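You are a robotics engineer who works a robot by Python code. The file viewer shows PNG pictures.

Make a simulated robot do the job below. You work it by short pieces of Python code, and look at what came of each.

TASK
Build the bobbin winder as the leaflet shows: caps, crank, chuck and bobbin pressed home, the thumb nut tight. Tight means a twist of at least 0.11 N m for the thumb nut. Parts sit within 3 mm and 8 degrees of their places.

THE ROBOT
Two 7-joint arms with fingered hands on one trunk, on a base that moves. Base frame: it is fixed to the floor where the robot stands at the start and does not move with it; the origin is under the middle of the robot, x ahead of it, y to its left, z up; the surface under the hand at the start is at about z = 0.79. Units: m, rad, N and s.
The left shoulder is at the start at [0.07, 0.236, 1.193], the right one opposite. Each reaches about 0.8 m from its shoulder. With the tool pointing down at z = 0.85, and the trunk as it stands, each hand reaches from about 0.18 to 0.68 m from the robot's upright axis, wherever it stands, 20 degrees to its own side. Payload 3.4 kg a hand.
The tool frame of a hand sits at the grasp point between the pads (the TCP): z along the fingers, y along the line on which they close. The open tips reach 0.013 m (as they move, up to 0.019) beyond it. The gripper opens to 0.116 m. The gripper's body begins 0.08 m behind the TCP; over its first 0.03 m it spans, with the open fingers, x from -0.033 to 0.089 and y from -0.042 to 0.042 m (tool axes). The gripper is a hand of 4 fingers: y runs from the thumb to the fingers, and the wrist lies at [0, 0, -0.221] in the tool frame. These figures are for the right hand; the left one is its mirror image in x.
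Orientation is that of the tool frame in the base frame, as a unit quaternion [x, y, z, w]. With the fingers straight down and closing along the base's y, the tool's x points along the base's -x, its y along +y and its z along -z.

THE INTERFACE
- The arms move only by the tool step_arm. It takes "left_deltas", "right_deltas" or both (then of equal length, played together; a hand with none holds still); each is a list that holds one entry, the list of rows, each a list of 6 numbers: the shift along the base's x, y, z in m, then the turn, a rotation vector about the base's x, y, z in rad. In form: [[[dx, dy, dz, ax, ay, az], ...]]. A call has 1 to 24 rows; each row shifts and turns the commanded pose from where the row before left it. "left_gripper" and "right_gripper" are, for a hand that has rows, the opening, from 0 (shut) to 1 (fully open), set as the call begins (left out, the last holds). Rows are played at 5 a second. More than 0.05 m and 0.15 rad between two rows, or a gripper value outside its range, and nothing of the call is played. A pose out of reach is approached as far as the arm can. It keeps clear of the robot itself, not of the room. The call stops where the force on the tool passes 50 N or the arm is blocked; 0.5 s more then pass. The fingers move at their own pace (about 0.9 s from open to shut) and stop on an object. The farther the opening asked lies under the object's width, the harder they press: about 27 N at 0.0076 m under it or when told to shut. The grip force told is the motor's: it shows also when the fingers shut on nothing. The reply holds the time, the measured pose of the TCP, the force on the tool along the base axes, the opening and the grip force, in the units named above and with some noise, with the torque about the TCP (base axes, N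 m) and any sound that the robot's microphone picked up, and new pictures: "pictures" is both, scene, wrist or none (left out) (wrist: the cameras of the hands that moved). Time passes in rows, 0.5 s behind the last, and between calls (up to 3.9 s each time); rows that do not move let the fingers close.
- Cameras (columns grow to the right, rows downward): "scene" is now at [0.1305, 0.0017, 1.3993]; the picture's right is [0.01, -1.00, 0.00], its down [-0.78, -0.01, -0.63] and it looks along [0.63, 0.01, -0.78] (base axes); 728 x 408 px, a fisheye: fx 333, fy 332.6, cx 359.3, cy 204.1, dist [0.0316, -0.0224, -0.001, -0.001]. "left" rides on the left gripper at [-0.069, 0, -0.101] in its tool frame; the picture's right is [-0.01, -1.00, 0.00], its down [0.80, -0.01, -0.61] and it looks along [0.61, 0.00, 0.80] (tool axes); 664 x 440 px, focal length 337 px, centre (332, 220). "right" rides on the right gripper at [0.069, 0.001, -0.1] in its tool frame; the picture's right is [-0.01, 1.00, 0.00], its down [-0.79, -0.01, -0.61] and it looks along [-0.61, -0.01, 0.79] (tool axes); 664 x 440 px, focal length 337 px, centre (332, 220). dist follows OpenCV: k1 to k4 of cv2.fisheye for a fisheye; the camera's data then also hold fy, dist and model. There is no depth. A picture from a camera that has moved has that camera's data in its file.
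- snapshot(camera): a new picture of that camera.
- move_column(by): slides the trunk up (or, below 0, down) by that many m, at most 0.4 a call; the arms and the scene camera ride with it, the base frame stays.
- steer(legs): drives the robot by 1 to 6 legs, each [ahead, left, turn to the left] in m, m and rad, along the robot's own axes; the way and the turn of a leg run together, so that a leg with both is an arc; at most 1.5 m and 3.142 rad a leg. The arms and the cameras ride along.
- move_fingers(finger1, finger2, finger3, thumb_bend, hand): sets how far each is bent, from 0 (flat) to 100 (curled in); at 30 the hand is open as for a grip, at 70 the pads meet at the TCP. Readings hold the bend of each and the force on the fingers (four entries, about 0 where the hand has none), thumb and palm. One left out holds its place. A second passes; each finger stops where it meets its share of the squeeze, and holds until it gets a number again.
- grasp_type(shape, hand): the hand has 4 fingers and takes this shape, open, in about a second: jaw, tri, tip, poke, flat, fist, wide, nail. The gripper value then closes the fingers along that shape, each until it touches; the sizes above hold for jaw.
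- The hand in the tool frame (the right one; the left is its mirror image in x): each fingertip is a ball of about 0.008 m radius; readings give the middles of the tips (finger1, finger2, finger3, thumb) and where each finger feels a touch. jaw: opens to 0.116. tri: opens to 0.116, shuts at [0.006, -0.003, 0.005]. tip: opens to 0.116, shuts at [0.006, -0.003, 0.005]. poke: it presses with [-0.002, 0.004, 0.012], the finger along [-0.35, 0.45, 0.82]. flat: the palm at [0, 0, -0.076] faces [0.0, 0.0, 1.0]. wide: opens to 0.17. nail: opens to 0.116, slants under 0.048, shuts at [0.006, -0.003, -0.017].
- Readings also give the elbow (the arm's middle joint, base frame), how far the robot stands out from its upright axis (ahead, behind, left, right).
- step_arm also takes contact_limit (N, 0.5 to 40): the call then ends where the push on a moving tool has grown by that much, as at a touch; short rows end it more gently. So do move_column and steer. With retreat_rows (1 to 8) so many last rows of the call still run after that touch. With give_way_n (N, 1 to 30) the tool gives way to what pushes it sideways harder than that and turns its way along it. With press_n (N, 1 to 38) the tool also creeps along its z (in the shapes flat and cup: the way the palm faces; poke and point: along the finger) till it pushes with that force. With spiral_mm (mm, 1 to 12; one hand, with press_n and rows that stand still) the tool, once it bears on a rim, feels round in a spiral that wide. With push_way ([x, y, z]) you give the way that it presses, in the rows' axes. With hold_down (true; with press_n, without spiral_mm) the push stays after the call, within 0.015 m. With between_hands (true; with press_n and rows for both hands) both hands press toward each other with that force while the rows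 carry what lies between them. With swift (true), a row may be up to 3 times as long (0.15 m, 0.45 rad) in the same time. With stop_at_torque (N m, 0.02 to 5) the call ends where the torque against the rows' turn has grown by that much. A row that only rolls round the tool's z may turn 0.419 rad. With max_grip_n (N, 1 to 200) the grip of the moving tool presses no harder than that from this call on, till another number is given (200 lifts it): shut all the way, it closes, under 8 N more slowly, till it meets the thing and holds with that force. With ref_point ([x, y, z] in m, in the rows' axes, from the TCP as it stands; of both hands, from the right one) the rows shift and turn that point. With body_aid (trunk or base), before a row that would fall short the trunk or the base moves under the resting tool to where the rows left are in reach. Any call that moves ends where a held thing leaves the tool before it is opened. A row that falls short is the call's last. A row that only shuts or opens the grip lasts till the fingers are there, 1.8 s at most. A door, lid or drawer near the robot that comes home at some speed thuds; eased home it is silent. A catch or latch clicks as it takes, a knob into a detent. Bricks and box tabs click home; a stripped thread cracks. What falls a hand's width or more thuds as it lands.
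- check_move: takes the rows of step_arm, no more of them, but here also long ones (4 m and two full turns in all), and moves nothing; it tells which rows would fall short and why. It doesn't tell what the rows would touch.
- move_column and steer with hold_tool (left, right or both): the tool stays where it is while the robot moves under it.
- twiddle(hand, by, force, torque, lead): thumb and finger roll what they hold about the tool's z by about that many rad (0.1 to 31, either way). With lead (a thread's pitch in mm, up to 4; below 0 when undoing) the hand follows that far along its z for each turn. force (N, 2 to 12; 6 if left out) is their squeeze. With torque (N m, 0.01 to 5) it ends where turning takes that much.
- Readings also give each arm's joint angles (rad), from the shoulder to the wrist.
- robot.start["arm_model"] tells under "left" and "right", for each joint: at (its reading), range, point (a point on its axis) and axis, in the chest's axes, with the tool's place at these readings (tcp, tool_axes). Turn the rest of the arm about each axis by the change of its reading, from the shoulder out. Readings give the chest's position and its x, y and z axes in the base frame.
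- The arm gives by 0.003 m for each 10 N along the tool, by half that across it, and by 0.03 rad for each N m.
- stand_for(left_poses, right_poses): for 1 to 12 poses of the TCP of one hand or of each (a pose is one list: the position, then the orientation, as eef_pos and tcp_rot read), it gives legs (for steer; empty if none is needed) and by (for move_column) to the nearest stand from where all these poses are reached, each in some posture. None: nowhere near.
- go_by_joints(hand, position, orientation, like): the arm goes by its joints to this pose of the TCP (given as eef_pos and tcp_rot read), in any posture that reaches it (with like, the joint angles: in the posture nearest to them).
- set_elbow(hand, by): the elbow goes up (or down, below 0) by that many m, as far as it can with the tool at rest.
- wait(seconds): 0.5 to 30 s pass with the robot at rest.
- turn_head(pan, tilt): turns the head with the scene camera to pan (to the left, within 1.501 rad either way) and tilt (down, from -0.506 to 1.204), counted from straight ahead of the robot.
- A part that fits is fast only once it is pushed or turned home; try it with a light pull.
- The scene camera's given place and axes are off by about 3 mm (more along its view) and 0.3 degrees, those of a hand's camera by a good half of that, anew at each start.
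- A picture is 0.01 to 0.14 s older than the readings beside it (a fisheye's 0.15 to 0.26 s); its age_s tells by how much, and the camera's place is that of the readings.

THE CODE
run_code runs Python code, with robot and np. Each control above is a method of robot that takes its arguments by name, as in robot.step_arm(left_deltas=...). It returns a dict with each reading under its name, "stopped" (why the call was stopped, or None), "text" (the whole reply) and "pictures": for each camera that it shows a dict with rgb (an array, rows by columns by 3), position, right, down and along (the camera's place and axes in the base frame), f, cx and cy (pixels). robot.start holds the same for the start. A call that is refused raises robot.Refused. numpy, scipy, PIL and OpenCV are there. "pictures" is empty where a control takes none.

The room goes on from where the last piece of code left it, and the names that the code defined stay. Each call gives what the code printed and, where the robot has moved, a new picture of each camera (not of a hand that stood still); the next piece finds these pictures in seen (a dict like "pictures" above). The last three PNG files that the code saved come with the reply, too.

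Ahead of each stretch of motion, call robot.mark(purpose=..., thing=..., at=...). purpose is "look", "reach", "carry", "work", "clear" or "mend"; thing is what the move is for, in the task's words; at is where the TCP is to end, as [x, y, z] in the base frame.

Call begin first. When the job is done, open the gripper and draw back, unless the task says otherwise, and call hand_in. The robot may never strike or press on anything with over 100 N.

Request:
begin()

```text
The code runs in /workdir/runs/start0.
clock: 0.0
left_eef_pos: [0.4601, 0.2723, 1.1403]
left_tcp_rot: [0.0, 1.0, -0.002, -0.002]
left_ft_force: [-0.5, -0.2, 0.7]
left_torque: [0.01, 0.02, 0.03]
left_gripper_width: 0.1158
left_gripper_force: 0.1
left_shape: jaw
left_bend: [30.0, 30.0, 30.0, 30.0]
left_finger forces: [0.0, 0.1, 0.1, 0.1, 0.0, 0.0]
left_fingertips: [[-0.0182, 0.0653, 0.0051], [0.019, 0.0658, 0.0049], [0.0188, -0.0661, 0.0051], [-0.0191, -0.066, 0.0057]]
left_joint angles: [1.944, 0.99, -1.518, 1.707, -1.307, 1.899, -0.803]
left_elbow: [0.23, 0.4494, 1.258]
right_eef_pos: [0.5532, -0.1332, 1.0912]
right_tcp_rot: [0.0, 1.0, 0.0, -0.001]
right_ft_force: [-0.1, 0.4, 1.3]
right_torque: [0.0, 0.0, -0.01]
right_gripper_width: 0.1159
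right_gripper_force: 0.1
right_shape: jaw
right_bend: [30.0, 30.0, 30.0, 30.0]
right_finger forces: [0.0, 0.0, 0.1, 0.0, 0.0, 0.1]
right_fingertips: [[0.0182, 0.0661, 0.0046], [-0.0189, 0.0656, 0.0048], [-0.0193, -0.0659, 0.0055], [0.0196, -0.0663, 0.0052]]
right_joint angles: [1.873, 0.443, -1.658, 1.229, -1.33, 1.7, 2.36]
right_elbow: [0.3204, -0.3294, 1.2662]
trunk travel left (down, up): [-0.7, 0.24]
robot x, y, heading: [0.0005, 0.0018, -0.002]
stands out: [0.604, 0.263, 0.516, 0.395]
chest position: [0.0035, 0.0007, 1.1933]
chest axes: [[1.0, 0.0, -0.0031], [0.0, 1.0, -0.0006], [0.0031, 0.0006, 1.0]]
head pan, tilt: [0.012, 0.89]
at 0 s; pictures: scene, right, left
```

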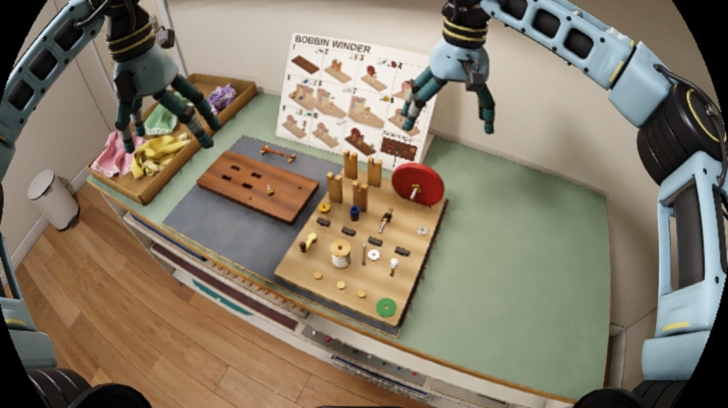

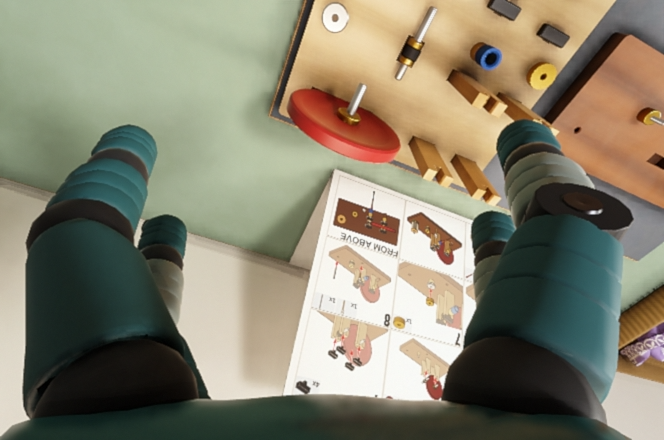

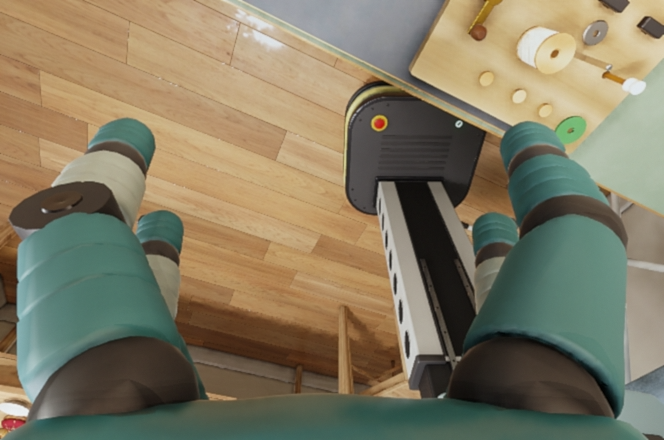

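```python
import cv2, os
from PIL import Image
print(os.getcwd())
print(robot.start.keys())
for k,v in robot.start['pictures'].items():
    print(k, {kk:(vv if kk!='rgb' else vv.shape) for kk,vv in v.items()})
def save(name, rgb, box=None, s=1):
    im=Image.fromarray(rgb)
    if box: im=im.crop(box)
    if s!=1: im=im.resize((int(im.width*s),int(im.height*s)),Image.LANCZOS)
    im.save(name)
P=robot.start['pictures']
save('a.png',P['scene']['rgb'],(265,20,445,180),6)
save('b.png',P['scene']['rgb'],(180,125,460,345),5)
save('c.png',np.ascontiguousarray(P['right']['rgb'][::-1,::-1]),(150,20,420,290),4)
print(robot.start['arm_model'])
```

```text
/workdir/runs/start0
dict_keys(['stopped', 'text', 'clock', 'left_eef_pos', 'left_tcp_rot', 'left_ft_force', 'left_torque', 'left_gripper_width', 'left_gripper_force', 'left_shape', 'left_bend', 'left_finger forces', 'left_fingertips', 'left_joint angles', 'left_elbow', 'right_eef_pos', 'right_tcp_rot', 'right_ft_force', 'right_torque', 'right_gripper_width', 'right_gripper_force', 'right_shape', 'right_bend', 'right_finger forces', 'right_fingertips', 'right_joint angles', 'right_elbow', 'trunk travel left (down, up)', 'robot x, y, heading', 'stands out', 'chest position', 'chest axes', 'head pan, tilt', 'pictures', 'arm_model'])
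scene {'position': array([0.1305, 0.0017, 1.3993]), 'right': array([ 1.190e-02, -9.999e-01,  6.000e-04]), 'down': array([-0.7787, -0.0096, -0.6273]), 'along': array([ 0.6273,  0.007 , -0.7788]), 'f': 333.0, 'cx': 359.3, 'cy': 204.1, 'fy': 332.6, 'dist': array([ 0.0316, -0.0224, -0.001 , -0.001 ]), 'model': 'fisheye', 'age_s': 0.219, 'rgb': (408, 728, 3)}
right {'position': array([ 0.4868, -0.1309,  1.1915]), 'right': array([ 8.6e-03,  1.0e+00, -6.0e-04]), 'down': array([ 0.7949, -0.0065,  0.6067]), 'along': array([ 0.6066, -0.0057, -0.795 ]), 'f': 337.2, 'cx': 332.0, 'cy': 220.0, 'age_s': 0.029, 'rgb': (440, 664, 3)}
left {'position': array([0.5281, 0.2706, 1.2411]), 'right': array([ 0.0109, -0.9999,  0.002 ]), 'down': array([-0.7941, -0.0074,  0.6077]), 'along': array([-0.6076, -0.0082, -0.7942]), 'f': 337.2, 'cx': 332.0, 'cy': 220.0, 'age_s': 0.037, 'rgb': (440, 664, 3)}
{'left': {'at': [1.94517, 0.9903, -1.51826, 1.70746, -1.30795, 1.89857, -0.80268], 'range': [[-1.15192, 2.96706], [-0.40143, 2.56563], [-2.56563, 2.56563], [0.03491, 2.51327], [-2.86234, 2.86234], [-2.00713, 2.00713], [-3.00197, 3.00197]], 'point': [[0.0663, 0.1685, 0.0004], [0.0663, 0.2354, 0.0004], [0.1081, 0.304, 0.0171], [0.2274, 0.4483, 0.0661], [0.3109, 0.4061, 0.1048], [0.4513, 0.2706, 0.1719], [0.4516, 0.2706, 0.1169]], 'axis': [[0.0, -1.0, -0.0006], [-0.3685, -0.0006, 0.9296], [-0.5099, -0.836, -0.2026], [0.4088, -0.0282, -0.9122], [-0.6803, 0.6568, -0.3253], [0.6936, 0.7203, 0.0036], [-0.0051, -0.0001, 1.0]], 'slides': [False, False, False, False, False, False, False], 'tcp': [0.4525, 0.2706, -0.0495], 'tool_axes': [[-1.0, -0.0015, -0.0051], [-0.0015, 1.0, 0.0001], [0.0051, 0.0001, -1.0]]}, 'right': {'at': [1.87204, 0.44384, -1.65876, 1.22958, -1.32977, 1.69995, 2.36021], 'range': [[-1.15192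, 2.96706], [-0.40143, 2.56563], [-2.56563, 2.56563], [0.03491, 2.51327], [-2.86234, 2.86234], [-2.00713, 2.00713], [-3.00197, 3.00197]], 'point': [[0.0663, -0.1699, 0.0002], [0.0663, -0.2368, 0.0002], [0.137, -0.2721, 0.0223], [0.3144, -0.3285, 0.0754], [0.4012, -0.2804, 0.0952], [0.5453, -0.1351, 0.1226], [0.5455, -0.1351, 0.0676]], 'axis': [[0.0, -1.0, -0.0006], [0.2996, 0.0006, -0.954], [0.8616, -0.4296, 0.2704], [-0.2625, 0.0788, 0.9617], [0.6978, 0.7039, 0.1328], [-0.7099, 0.7043, -0.0032], [0.0051, 0.0006, -1.0]], 'slides': [False, False, False, False, False, False, False], 'tcp': [0.5464, -0.135, -0.0989], 'tool_axes': [[-1.0, 0.0001, -0.0051], [0.0, 1.0, 0.0006], [0.0051, 0.0006, -1.0]]}}
at 0 s; pictures: a.png, b.png, c.png
```

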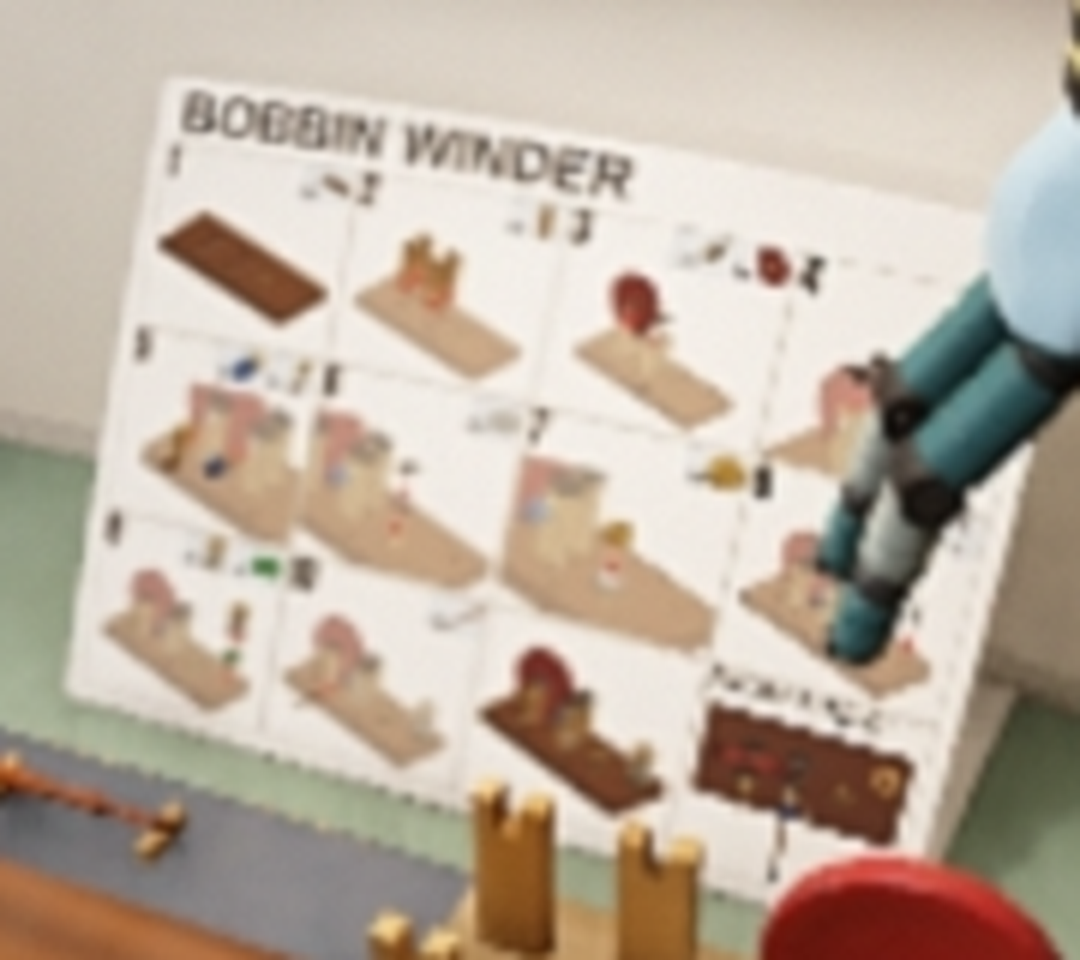

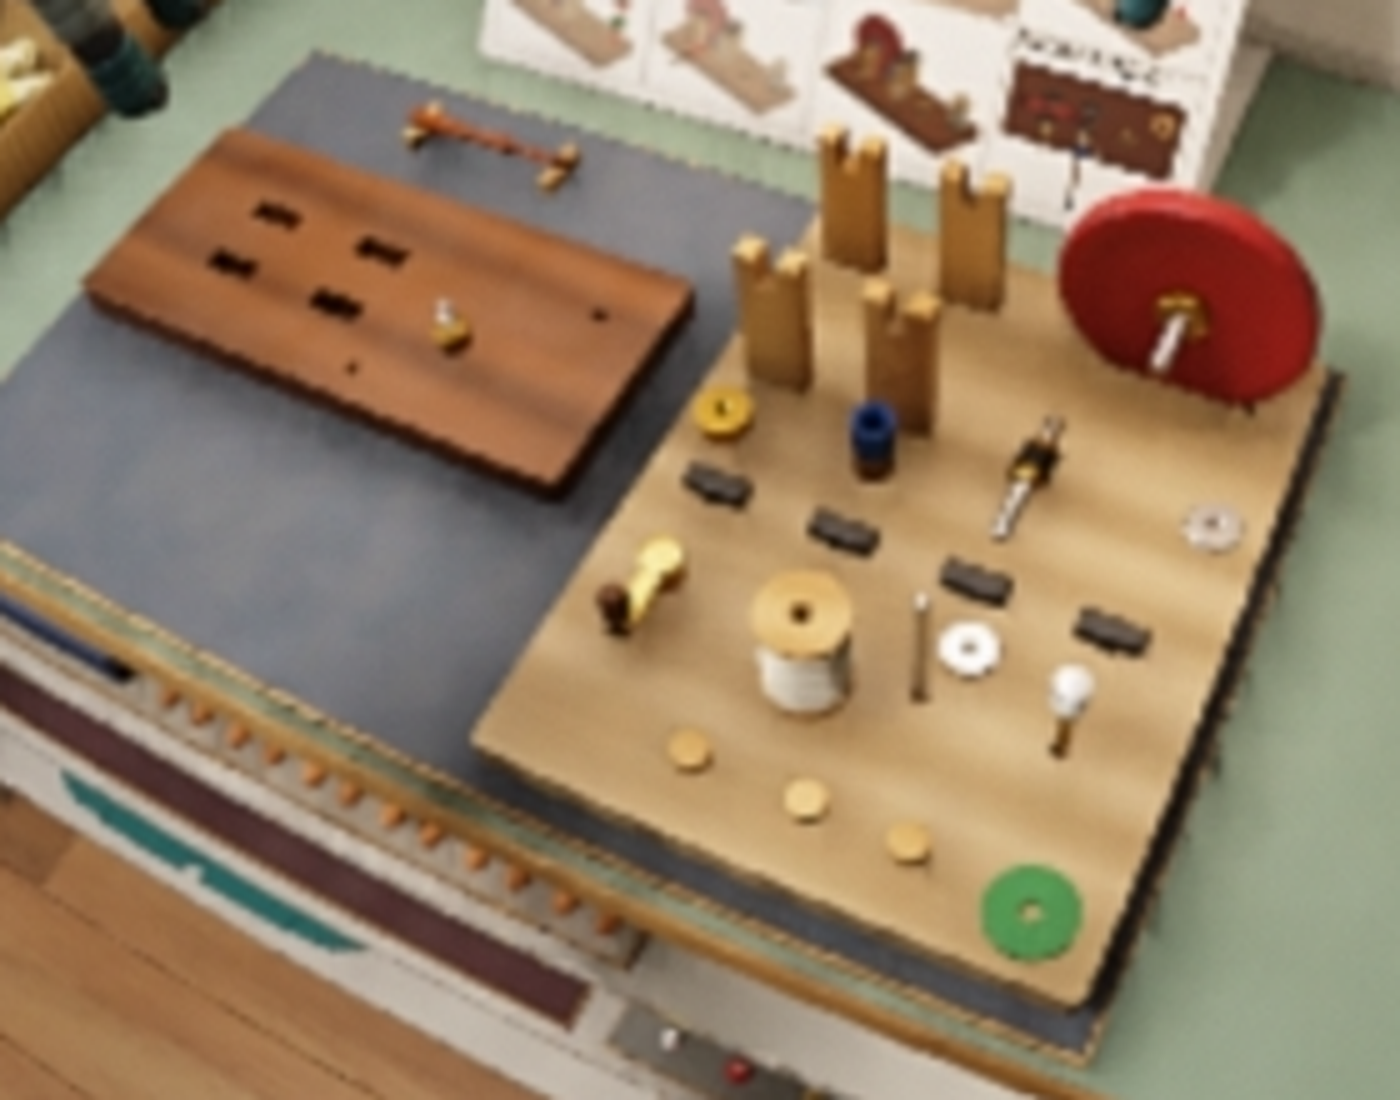

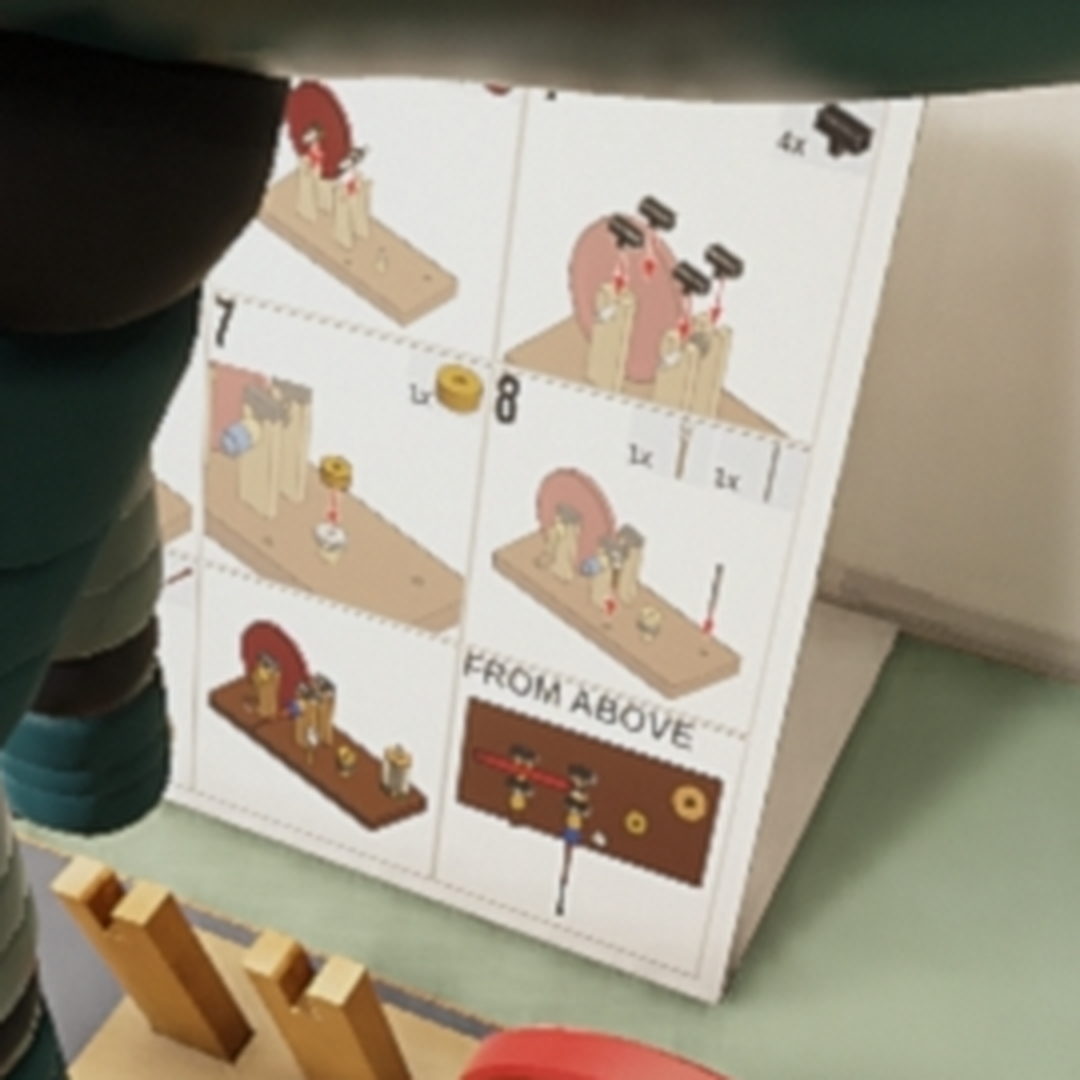

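```python
import pickle
from scipy.spatial.transform import Rotation as Rot
from scipy.optimize import least_squares
np.set_printoptions(precision=4,suppress=True,linewidth=160)
def camR(c): 
    return np.stack([np.array(c['right']),np.array(c['down']),np.array(c['along'])],1)
def ray(c,u,v):
    x=(u-c['cx'])/c['f']; y=(v-c['cy'])/c.get('fy',c['f'])
    if c.get('model')=='fisheye':
        td=np.hypot(x,y); t=td; k=c['dist']
        for _ in range(20):
            t=td/(1+k[0]*t**2+k[1]*t**4+k[2]*t**6+k[3]*t**8)
        d=np.array([np.sin(t)*x/max(td,1e-9),np.sin(t)*y/max(td,1e-9),np.cos(t)])
    else: d=np.array([x,y,1.])
    d=camR(c)@d
    return d/np.linalg.norm(d)
def proj(c,p):
    p=np.asarray(p,float)
    q=(p-np.array(c['position']))@camR(c)
    if c.get('model')=='fisheye':
        r=np.hypot(q[...,0],q[...,1]); t=np.arctan2(r,q[...,2]); k=c['dist']
        td=t*(1+k[0]*t**2+k[1]*t**4+k[2]*t**6+k[3]*t**8)
        x=td*q[...,0]/np.maximum(r,1e-9); y=td*q[...,1]/np.maximum(r,1e-9)
    else:
        x=q[...,0]/q[...,2]; y=q[...,1]/q[...,2]
    return np.stack([c['cx']+c['f']*x,c['cy']+c.get('fy',c['f'])*y],-1)
def onz(c,u,v,z):
    d=ray(c,u,v); o=np.array(c['position']); return o+d*(z-o[2])/d[2]
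def tri(*obs):
    A=np.zeros((3,3)); b=np.zeros(3)
    for c,u,v in obs:
        d=ray(c,u,v); M=np.eye(3)-np.outer(d,d); A+=M; b+=M@np.array(c['position'])
    p=np.linalg.solve(A,b)
    return p,[np.round(proj(c,p)-[u,v],1).tolist() for c,u,v in obs]
def zoom(name,c,box,s=6,grid=10,pts=None,flip=False):
    x0,y0,x1,y1=[int(b) for b in box]
    rgb=c['rgb'] if isinstance(c,dict) else c
    x0=max(x0,0);y0=max(y0,0);x1=min(x1,rgb.shape[1]);y1=min(y1,rgb.shape[0])
    im=cv2.resize(np.ascontiguousarray(rgb[y0:y1,x0:x1]),None,fx=s,fy=s,interpolation=cv2.INTER_CUBIC)
    f=lambda u,v:(int(round((u-x0+.5)*s-.5)),int(round((v-y0+.5)*s-.5)))
    if grid:
        for u in range((x0+grid-1)//grid*grid,x1,grid):
            a=f(u,y0)[0]; cv2.line(im,(a,0),(a,8),(255,0,255),1); cv2.putText(im,str(u),(a-12,20),0,.38,(255,0,255),1)
            for v in range((y0+grid-1)//grid*grid,y1,grid):
                cv2.circle(im,f(u,v),1,(255,0,255),-1)
        for v in range((y0+grid-1)//grid*grid,y1,grid):
            a=f(x0,v)[1]; cv2.line(im,(0,a),(8,a),(255,0,255),1); cv2.putText(im,str(v),(10,a+4),0,.38,(255,0,255),1)
    if pts is not None:
        for p in pts:
            cv2.drawMarker(im,f(*p),(0,255,255),cv2.MARKER_CROSS,9,1)
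    if flip: im=np.ascontiguousarray(im[::-1,::-1])
    Image.fromarray(im).save(name)
S0=P['scene'];R0=P['right'];L0=P['left']
zoom('a.png',R0,(260,0,664,230),3.5,20)
zoom('b.png',L0,(380,0,664,180),5,20)
zoom('c.png',S0,(180,125,460,345),5,20)
for n,(u,v) in dict(tblL=(88,180),tblR=(600,398),backL=(262,92),backR=(607,190),b1=(197,182),b2=(226,150),b3=(319,183),b4=(291,221)).items():
    print(n,onz(S0,u,v,0.79 if n[0]!='b' or n[1]=='a' else 0.81))
```

```text
tblL [0.7112 0.8912 0.79  ]
tblR [ 0.1294 -0.4794  0.79  ]
backL [1.1244 0.3558 0.79  ]
backR [ 0.6847 -0.733   0.79  ]
b1 [0.674  0.4309 0.81  ]
b2 [0.7952 0.3824 0.81  ]
b3 [0.6693 0.1048 0.81  ]
b4 [0.5552 0.1574 0.81  ]
at 0 s; pictures: a.png, b.png, c.png
```

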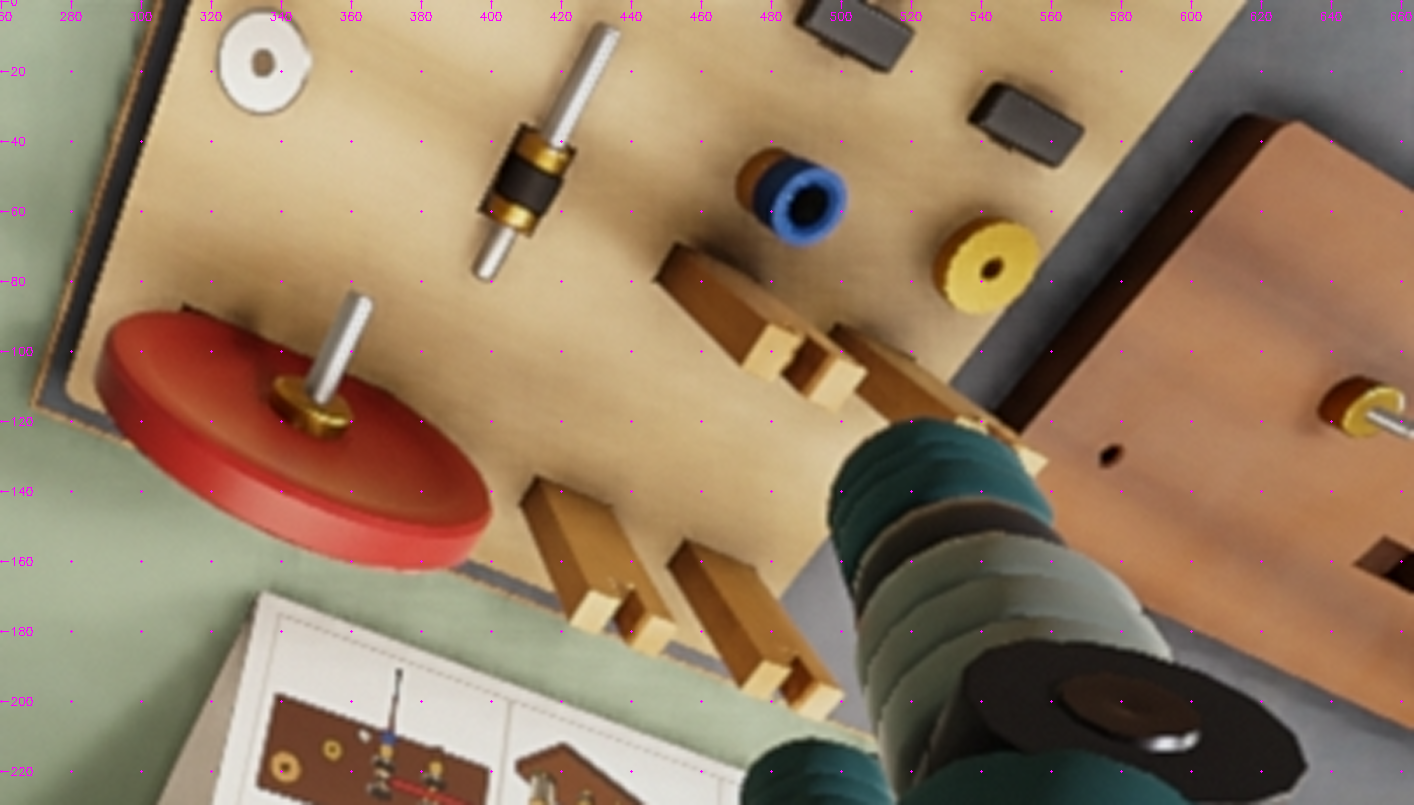

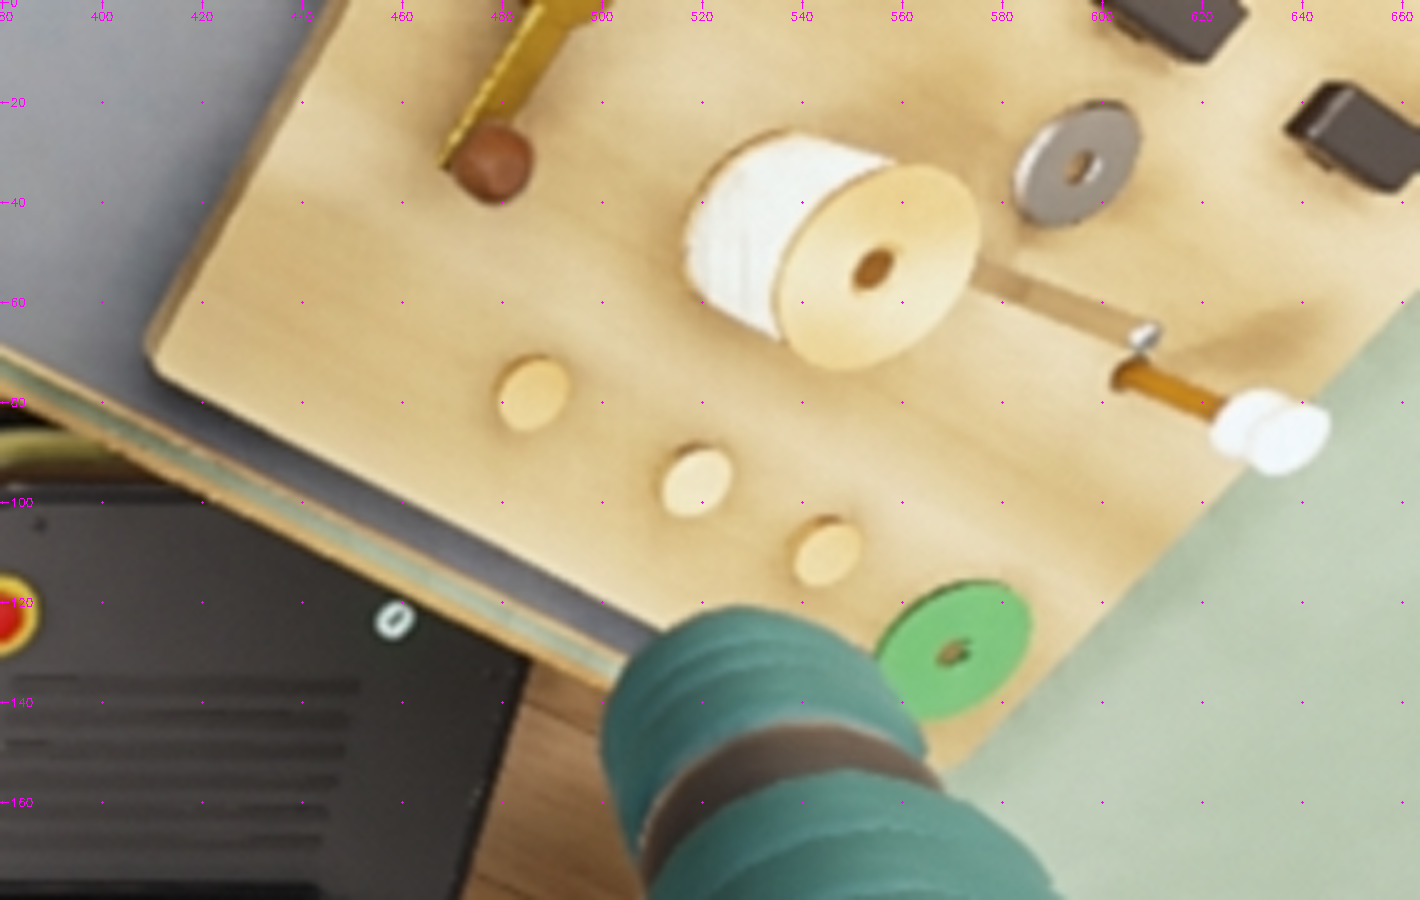

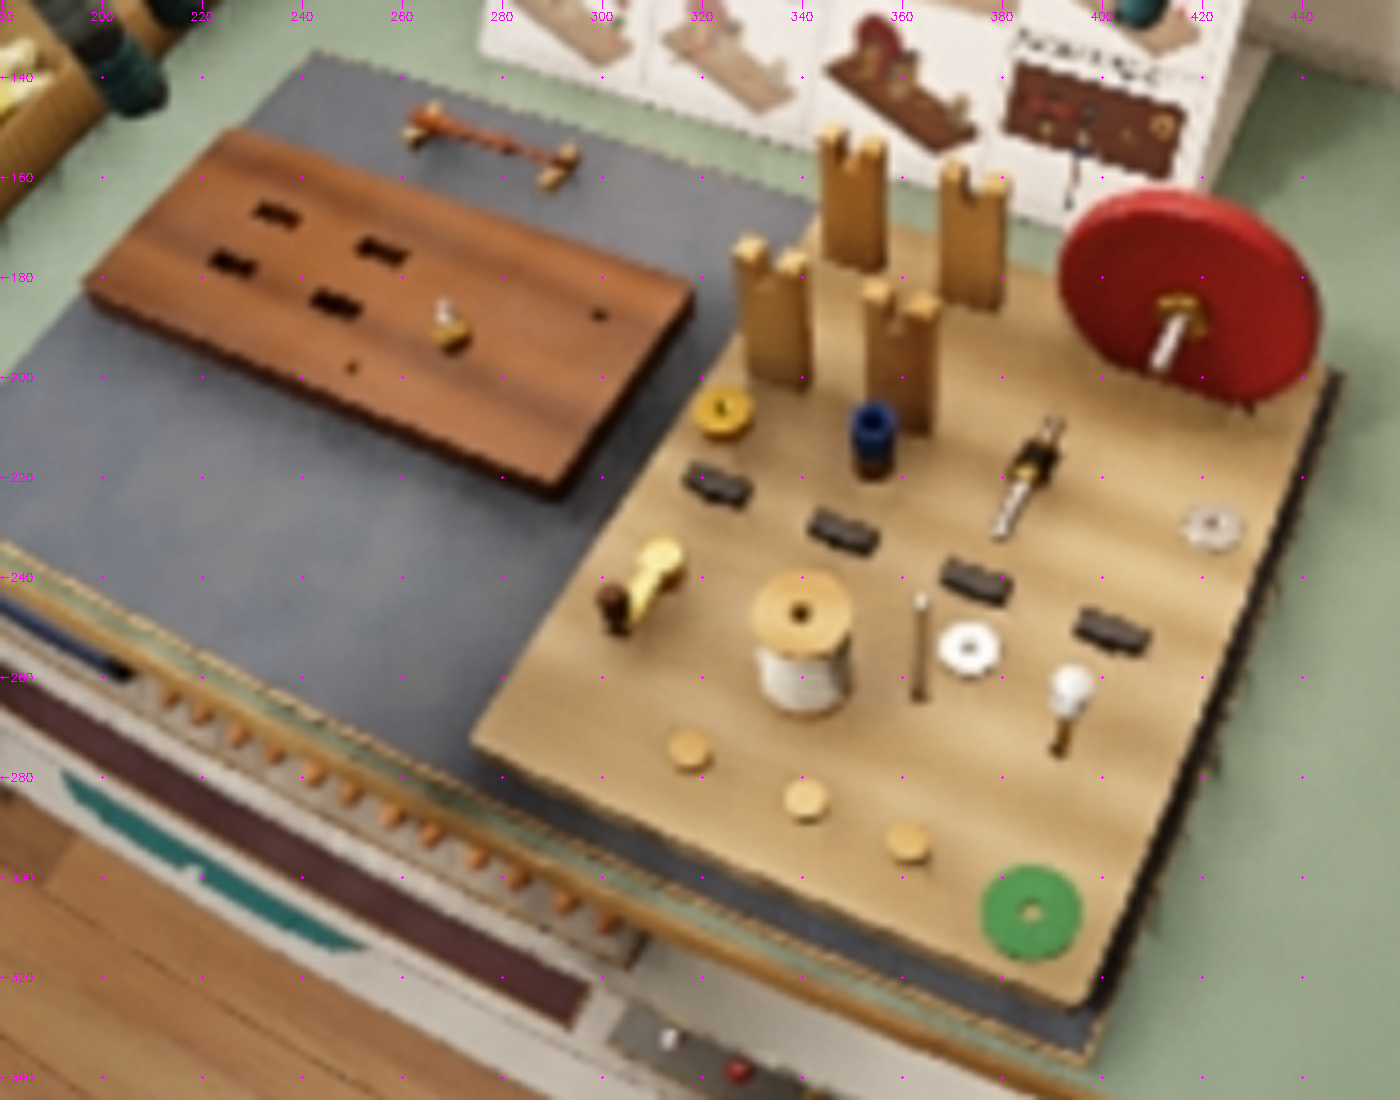

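```python
th=np.radians(-23.0)
E1=np.array([np.cos(th),np.sin(th),0]);E2=np.array([-np.sin(th),np.cos(th),0]);EZ=np.array([0,0,1.])
def T(p): p=np.asarray(p); return np.array([p@E1,p@E2,p[2]])
def show(n,*obs):
    p,r=tri(*obs); print(n,p,T(p),r); return p
show('nut',(S0,324,206.3),(R0,543,76.5))
show('chuck',(S0,354.2,208.6),(R0,489.5,57.3))
show('disc1',(S0,422,229.5),(R0,334.5,17.5))
show('cap1',(S0,323.2,220.5),(R0,554,35))
show('boardhole',(S0,299.5,187.3),(R0,577,129.5))
show('wheelaxle end',(S0,411.5,197.5),(R0,363,85))
show('spindle end',(S0,379.5,231),(R0,433,8))
show('spindle end2',(S0,390.5,209),(R0,398,78))
show('post a',(S0,355,182.5),(R0,497,106))
show('post a',(S0,364.5,184.5),(R0,481,100.5))
show('post b',(S0,370.5,158),(R0,445.5,181))
show('post b',(S0,379,160.5),(R0,429.5,174))
show('leaflet BR',(S0,421,167),(R0,334,169))
show('spool',(S0,339.7,247),(L0,554,53.3))
show('disc2',(S0,373.3,254),(L0,595.3,32.7))
show('felt',(S0,385.7,307),(L0,570,130))
show('pin',(S0,363.7,244.5),(L0,608.3,66.7))
show('guide',(S0,394,261),(L0,637,87))
show('knob',(S0,302,245),(L0,478.5,32.5))
show('btn1',(S0,317.3,274.3),(L0,486.3,78.3))
show('btn2',(S0,340.7,284.3),(L0,519,96))
show('btn3',(S0,361.2,293),(L0,545,110))
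show('traycorner',(S0,274.3,272.3),(L0,410.5,71))
for n,(u,v,z) in dict(b1=(197,182,.81),b2=(226,150,.81),b3=(319,183,.81),b4=(291,221,.81),leafBL=(276,136,.79),leafBR=(421,167,.79),bob1=(263,149,.805),bob2=(294,158,.805)).items():
    print(n,T(onz(S0,u,v,z)))
# base of robot in left camera
for u,v in [(348,120),(362,92),(400,84),(484,135),(470,200),(350,205),(379,123)]:
    print(u,v,[onz(L0,u,v,z) for z in (0.15,0.3)])
```

```text
nut [0.5812 0.0835 0.8299] [0.5024 0.304  0.8299] [[0.2, 0.3], [0.5, 0.5]]
chuck [0.5588 0.016  0.8507] [0.5082 0.2331 0.8507] [[0.5, 0.5], [1.2, 1.0]]
disc1 [ 0.5285 -0.1282  0.8204] [0.5366 0.0885 0.8204] [[0.4, 0.1], [0.9, 0.4]]
cap1 [0.5445 0.0823 0.827 ] [0.469  0.2885 0.827 ] [[0.4, 0.4], [1.0, 0.8]]
boardhole [0.6403 0.1462 0.8254] [0.5322 0.3848 0.8254] [[0.2, 0.4], [0.6, 0.7]]
wheelaxle end [ 0.5769 -0.103   0.8686] [0.5713 0.1306 0.8686] [[0.1, 0.1], [0.3, 0.1]]
spindle end [ 0.5214 -0.037   0.8242] [0.4944 0.1697 0.8242] [[0.4, 0.2], [0.9, 0.6]]
spindle end2 [ 0.5836 -0.0625  0.8203] [0.5617 0.1705 0.8203] [[0.1, 0.1], [0.2, 0.1]]
post a [0.589  0.0141 0.8975] [0.5367 0.2431 0.8975] [[0.8, 0.9], [1.9, 1.9]]
post a [ 0.5817 -0.0043  0.9014] [0.5372 0.2234 0.9014] [[0.3, 0.3], [0.7, 0.6]]
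post b [ 0.6634 -0.0174  0.8978] [0.6175 0.2432 0.8978] [[0.3, 0.4], [0.7, 0.8]]
post b [ 0.6539 -0.0357  0.8998] [0.6159 0.2227 0.8998] [[0.3, 0.3], [0.6, 0.6]]
leaflet BR [ 0.6582 -0.1305  0.8789] [0.6569 0.1371 0.8789] [[-0.0, -0.0], [-0.0, -0.1]]
spool [0.4567 0.0423 0.8649] [0.4039 0.2174 0.8649] [[-0.1, 0.1], [0.3, -0.2]]
disc2 [ 0.4692 -0.0226  0.8191] [0.4407 0.1625 0.8191] [[-0.1, 0.0], [0.1, -0.1]]
felt [ 0.3561 -0.0447  0.8179] [0.3452 0.098  0.8179] [[0.1, -0.1], [-0.2, 0.0]]
pin [ 0.4494 -0.0027  0.8868] [0.4147 0.1731 0.8868] [[-0.0, 0.0], [0.1, -0.1]]
guide [ 0.4255 -0.058   0.8686] [0.4144 0.1129 0.8686] [[-0.1, 0.1], [0.3, -0.2]]
knob [0.4716 0.1178 0.8461] [0.3881 0.2927 0.8461] [[0.1, -0.1], [-0.3, 0.2]]
btn1 [0.4204 0.0858 0.8217] [0.3535 0.2433 0.8217] [[0.1, -0.1], [-0.3, 0.1]]
btn2 [0.4002 0.0397 0.8215] [0.3529 0.1929 0.8215] [[0.1, -0.1], [-0.2, 0.1]]
btn3 [0.3831 0.0006 0.8209] [0.3524 0.1502 0.8209] [[0.1, -0.1], [-0.3, 0.1]]
traycorner [0.4257 0.1747 0.8128] [0.3236 0.3271 0.8128] [[-0.0, 0.0], [0.1, -0.1]]
b1 [0.452 0.66  0.81 ]
b2 [0.5826 0.6628 0.81  ]
b3 [0.5751 0.358  0.81  ]
b4 [0.4496 0.3619 0.81  ]
leafBL [0.7056 0.5752 0.79  ]
leafBR [0.7487 0.1514 0.79  ]
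bob1 [0.63   0.5654 0.805 ]
bob2 [0.6317 0.4644 0.805 ]
348 120 [array([0.112 , 0.2107, 0.15  ]), array([0.1692, 0.219 , 0.3   ])]
362 92 [array([0.2031, 0.1701, 0.15  ]), array([0.2478, 0.1839, 0.3   ])]
400 84 [array([0.2286, 0.0533, 0.15  ]), array([0.2698, 0.0832, 0.3   ])]
484 135 [array([ 0.0641, -0.2563,  0.15  ]), array([ 0.1279, -0.1839,  0.3   ])]
470 200 [array([-0.2034, -0.2779,  0.15  ]), array([-0.1028, -0.2025,  0.3   ])]
350 205 [array([-0.2316,  0.1892,  0.15  ]), array([-0.1271,  0.2004,  0.3   ])]
379 123 [array([0.1027, 0.1068, 0.15  ]), array([0.1612, 0.1293, 0.3   ])]
at 0 s; pictures: none, as the robot has not moved
```

```python
zoom('a.png',S0,(60,160,480,408),3.3,20)
zoom('b.png',L0,(180,0,520,260),4,20)
for u,v in [(130,228),(175,275),(230,317),(330,385)]:
    print(T(onz(S0,u,v,0.0)))
print(T(onz(R0,334,169,0.79)))
```

```text
[0.4344 1.683  0.    ]
[0.3509 1.1763 0.    ]
[0.3142 0.7768 0.    ]
[0.2491 0.2371 0.    ]
[0.7018 0.1563 0.79  ]
at 0 s; pictures: a.png, b.png
```

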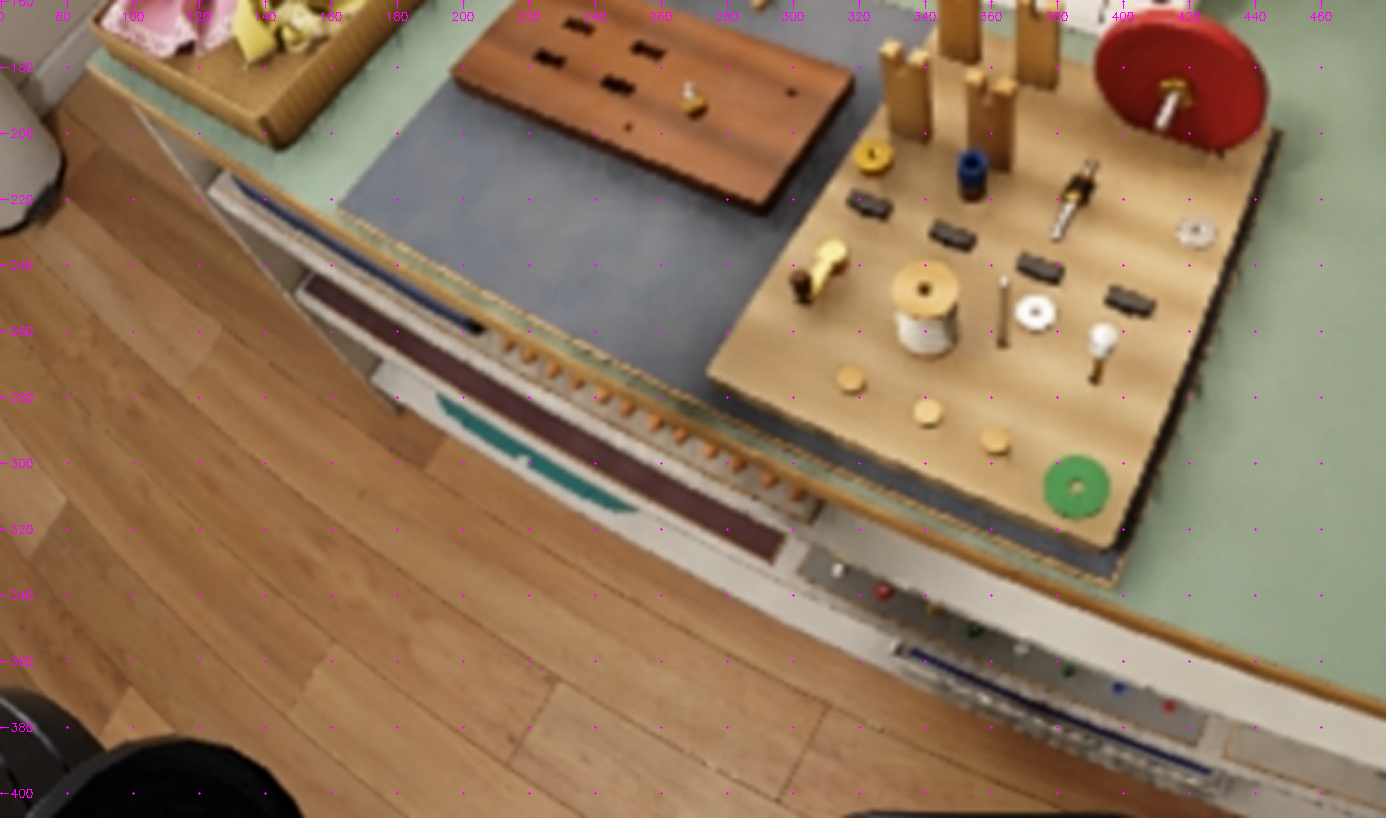

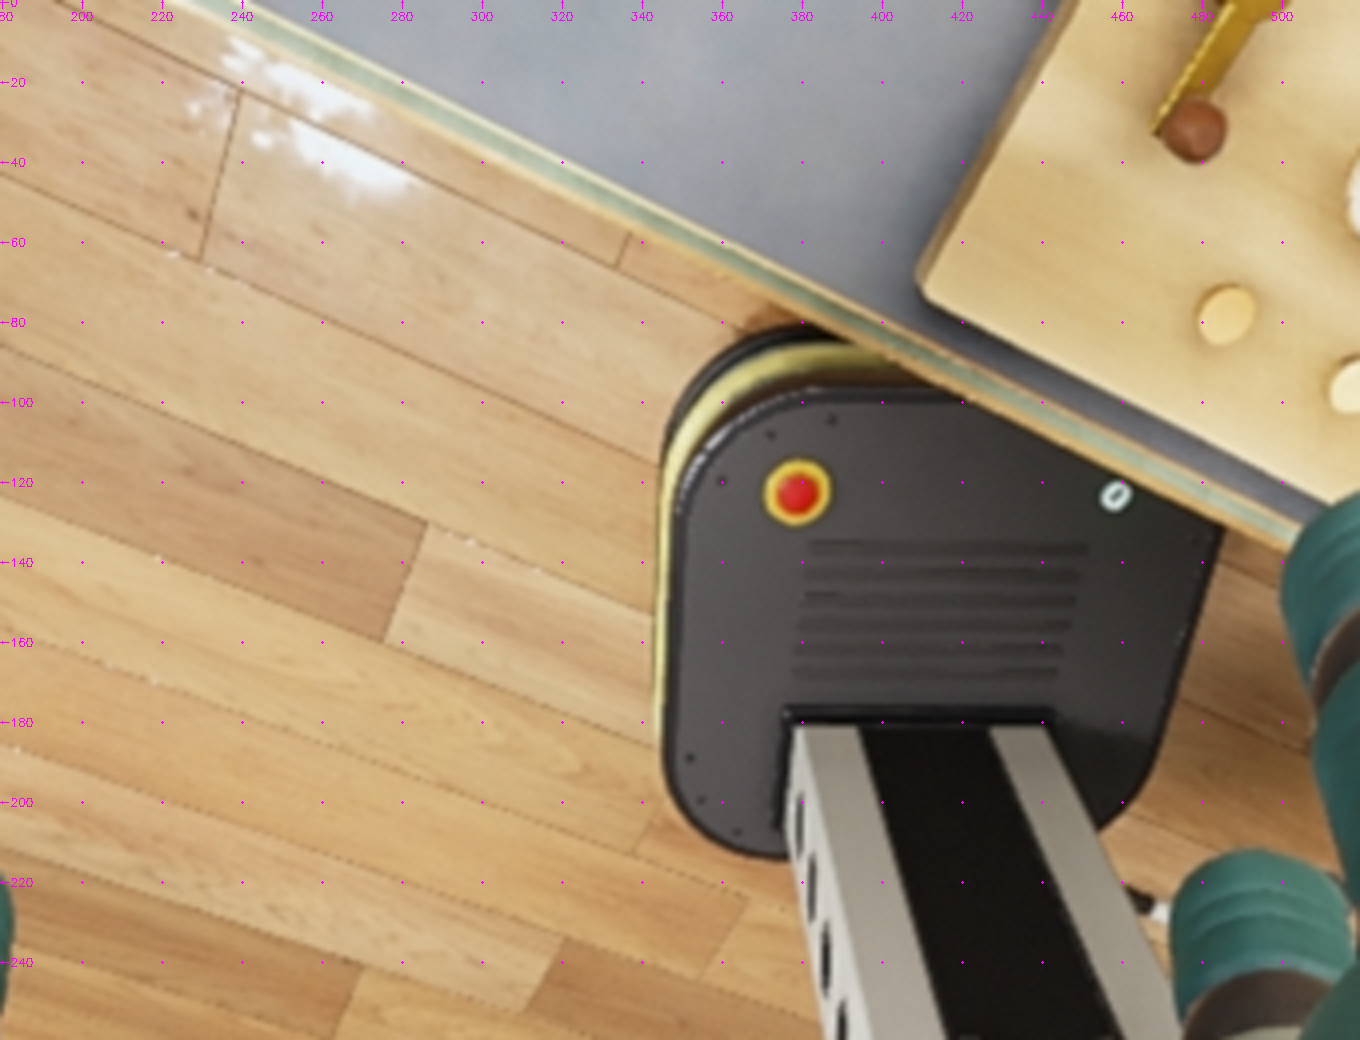

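```python
AM=robot.start['arm_model']
def fk(hand,q,pts=False):
    m=AM[hand]; R=np.eye(3); t=np.zeros(3); P_=[]
    for i in range(7):
        p=np.array(m['point'][i]); w=np.array(m['axis'][i]); w=w/np.linalg.norm(w)
        P_.append(R@p+t)
        Ri=Rot.from_rotvec(w*(q[i]-m['at'][i])).as_matrix()
        t=t+R@(p-Ri@p); R=R@Ri
    tcp=R@np.array(m['tcp'])+t; A=R@np.array(m['tool_axes']).T
    return (tcp,A,P_) if pts else (tcp,A)
def ik(hand,p,Rm,q0=None,marg=0.05):
    m=AM[hand]; lo,hi=np.array(m['range']).T
    q0=np.clip(np.array(m['at'] if q0 is None else q0),lo+marg+1e-3,hi-marg-1e-3)
    def f(q):
        t,A=fk(hand,q)
        return np.r_[(t-p)*100,Rot.from_matrix(A@Rm.T).as_rotvec()*20,(q-q0)*0.02]
    s=least_squares(f,q0,bounds=(lo+marg,hi-marg))
    t,A=fk(hand,s.x)
    return s.x,np.linalg.norm(t-p),np.linalg.norm(Rot.from_matrix(A@Rm.T).as_rotvec())
RD=np.diag([-1.,1,-1])
def ori(yaw=0,pitch=0,roll=0):
    # table frame: yaw about z first, then pitch (fingers towards +a), then roll about a
    return Rot.from_euler('x',roll,degrees=True).as_matrix()@Rot.from_euler('y',-pitch,degrees=True).as_matrix()@Rot.from_euler('z',yaw,degrees=True).as_matrix()@RD
for n,(u,v) in dict(s1=(235,167.5),s2=(226,177.3),s3=(256,174.6),s4=(247,185.3),stud=(270,193),fh=(250,198),bh=(299.5,187.3),b1=(197,181),b2=(226,150),b3=(318,183),b4=(290,221)).items():
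    print(n,T(onz(S0,u,v,0.82)))
poses=dict(farpost=([.617,.285,.885],ori()),farpost90=([.617,.285,.885],ori(90)),wheel=([.61,.13,.90],ori(90)),slot=([.53,.55,.89],ori()),slot90=([.53,.55,.89],ori(90)),felt=([.345,.098,.82],ori()),
  crankpick=([.42,.29,.825],ori(180)),crankH=([.45,.55,.885],ori(180,90)),chuckH=([.45,.485,.885],ori(90,90)),bob=([.63,.515,.80],ori(90,20)),bob2=([.38,.485,.885],ori(0)))
for st in ([.015,.46],[.015,.52],[.015,.58]):
    print(st)
    for n,(p,Rm) in poses.items():
        q0=np.array(AM['right']['at']); 
        best=None
        for j7 in (2.3,0.7,-0.8):
            q0[6]=j7
            r=ik('right',np.array(p)-[st[0]+.0035,st[1],1.1933],Rm,q0)
            if best is None or r[1]+.1*r[2]<best[1]+.1*best[2]-1e-4: best=r
        print('  ',n,np.round(best[0],2),round(best[1],4),round(best[2],3))
```

```text
s1 [0.5292 0.5823 0.82  ]
s2 [0.4912 0.583  0.82  ]
s3 [0.53   0.5131 0.82  ]
s4 [0.491  0.5132 0.82  ]
stud [0.4933 0.4451 0.82  ]
fh [0.4607 0.4817 0.82  ]
bh [0.5369 0.389  0.82  ]
b1 [0.4491 0.6522 0.82  ]
b2 [0.5747 0.6524 0.82  ]
b3 [0.5664 0.355  0.82  ]
b4 [0.4431 0.3587 0.82  ]
[0.015, 0.46]
   farpost [ 1.51  0.36 -1.79  0.92 -1.47  1.35  2.12] 0.0 0.0
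   farpost90 [ 1.5   0.36 -1.77  0.92 -1.49  1.36  0.55] 0.0 0.0
   wheel [ 1.53  0.67 -1.76  0.96 -1.47  1.37  0.28] 0.0 0.0
   slot [ 1.49 -0.24 -1.8   0.75 -1.47  1.38  2.56] 0.0 0.0
   slot90 [ 1.48 -0.24 -1.78  0.75 -1.49  1.38  0.99] 0.0 0.0
   felt [ 1.5   1.55 -2.03  2.15 -1.88  1.13  2.24] 0.0 0.0
   crankpick [ 1.62  0.77 -2.1   1.95 -1.73  1.1  -0.36] 0.0 0.0
   crankH [ 1.47 -0.35 -2.37  1.66 -2.81  1.85  0.88] 0.0235 0.176
   chuckH [-0.01  0.13 -1.11  1.68 -1.53 -1.12 -1.55] 0.0 0.0
   bob [ 1.19 -0.35 -1.58  0.33 -2.08  1.01  0.82] 0.0024 0.011
   bob2 [ 2.16 -0.15 -2.37  1.8  -0.92  0.71  2.95] 0.0 0.0
[0.015, 0.52]
   farpost [ 1.51  0.49 -1.79  0.95 -1.47  1.34  2.03] 0.0 0.0
   farpost90 [ 1.5   0.49 -1.77  0.95 -1.49  1.35  0.46] 0.0 0.0
   wheel [ 1.51  0.71 -1.75  0.82 -1.45  1.38  0.11] 0.0 0.0
   slot [ 1.53  0.02 -1.8   1.07 -1.5   1.35  2.62] 0.0 0.0
   slot90 [ 1.52  0.02 -1.78  1.07 -1.52  1.36  1.05] 0.0 0.0
   felt [ 1.5   1.65 -2.02  2.03 -1.81  1.12  2.01] 0.0 0.0
   crankpick [ 1.64  0.96 -2.13  1.98 -1.75  1.09 -0.52] 0.0 0.0
   crankH [ 1.48 -0.35 -2.52  1.73 -2.81  1.96  1.03] 0.0086 0.086
   chuckH [-0.01  0.35 -1.11  1.84 -1.45 -1.13 -1.52] 0.0 0.0
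   bob [ 1.37 -0.06 -1.99  0.78 -1.74  0.94  1.01] 0.0 0.0
   bob2 [ 2.2   0.02 -2.44  1.97 -1.04  0.66  2.95] 0.0 0.0
[0.015, 0.58]
   farpost [ 1.51  0.58 -1.79  0.92 -1.46  1.34  1.9 ] 0.0 0.0
   farpost90 [ 1.5   0.59 -1.76  0.92 -1.48  1.35  0.33] 0.0 0.0
   wheel [ 1.48  0.66 -1.73  0.54 -1.43  1.4  -0.13] 0.0 0.0
   slot [ 1.55  0.23 -1.81  1.28 -1.52  1.34  2.62] 0.0 0.0
   slot90 [ 1.54  0.23 -1.79  1.28 -1.53  1.34  1.05] 0.0 0.0
   felt [ 1.51  1.7  -2.    1.87 -1.72  1.1   1.78] 0.0 0.0
   crankpick [ 1.63  1.14 -2.12  1.96 -1.75  1.11 -0.71] 0.0 0.0
   crankH [ 1.54 -0.23 -2.52  1.88 -2.81  1.96  1.07] 0.0155 0.151
   chuckH [ 0.14  0.62 -1.26  1.97 -1.3  -1.26 -1.41] 0.0 0.0
   bob [ 1.42  0.15 -2.    1.01 -1.79  0.9   1.04] 0.0 0.0
   bob2 [ 1.15  0.69 -1.44  2.1  -1.92  1.61  2.95] 0.0 0.0
at 0 s; pictures: none, as the robot has not moved
```

```python
LOG=[]
def B(p): p=np.asarray(p,float); return p[0]*E1+p[1]*E2+p[2]*EZ
RT=np.stack([E1,E2,EZ],1)
robot.mark(purpose="reach",thing="posts",at=list(B([0.57,0.40,1.09])))
r=robot.steer(legs=[[0,0,float(th)+0.002],[0.015,0.53,0]])
print(r['text'])
last=r
```

```text
clock: 5.0
left_eef_pos: [0.7567, 0.5528, 1.1411]
left_tcp_rot: [0.204, 0.979, -0.001, -0.001]
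left_ft_force: [1.2, 0.2, 1.1]
left_torque: [0.01, 0.01, 0.02]
left_gripper_width: 0.1158
left_gripper_force: 0.1
left_shape: jaw
left_bend: [30.0, 30.0, 30.0, 30.0]
left_finger forces: [0.1, 0.0, 0.0, 0.0, 0.0, 0.1]
left_fingertips: [[-0.0182, 0.0653, 0.0051], [0.019, 0.0658, 0.0049], [0.0188, -0.0661, 0.0051], [-0.0191, -0.066, 0.0057]]
left_joint angles: [1.944, 0.991, -1.518, 1.709, -1.307, 1.899, -0.803]
left_elbow: [0.6179, 0.8063, 1.2579]
right_eef_pos: [0.6798, 0.1436, 1.0911]
right_tcp_rot: [0.204, 0.979, -0.001, -0.001]
right_ft_force: [0.0, -0.8, 0.2]
right_torque: [0.01, -0.03, 0.02]
right_gripper_width: 0.1159
right_gripper_force: 0.1
right_shape: jaw
right_bend: [30.0, 30.0, 30.0, 30.0]
right_finger forces: [0.0, 0.0, 0.0, 0.0, 0.0, 0.1]
right_fingertips: [[0.0182, 0.0661, 0.0046], [-0.0189, 0.0656, 0.0048], [-0.0193, -0.0659, 0.0055], [0.0196, -0.0663, 0.0052]]
right_joint angles: [1.873, 0.443, -1.658, 1.23, -1.33, 1.702, 2.361]
right_elbow: [0.3879, 0.0588, 1.2717]
trunk travel left (down, up): [-0.7, 0.24]
robot x, y, heading: [0.2235, 0.4869, -0.415]
stands out: [0.603, 0.263, 0.517, 0.394]
chest position: [0.2301, 0.4861, 1.1936]
chest axes: [[0.9166, -0.3998, -0.0031], [0.3998, 0.9166, -0.0012], [0.0033, -0.0002, 1.0]]
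head pan, tilt: [0.012, 0.89]
at 5 s; pictures: scene, right, left
```

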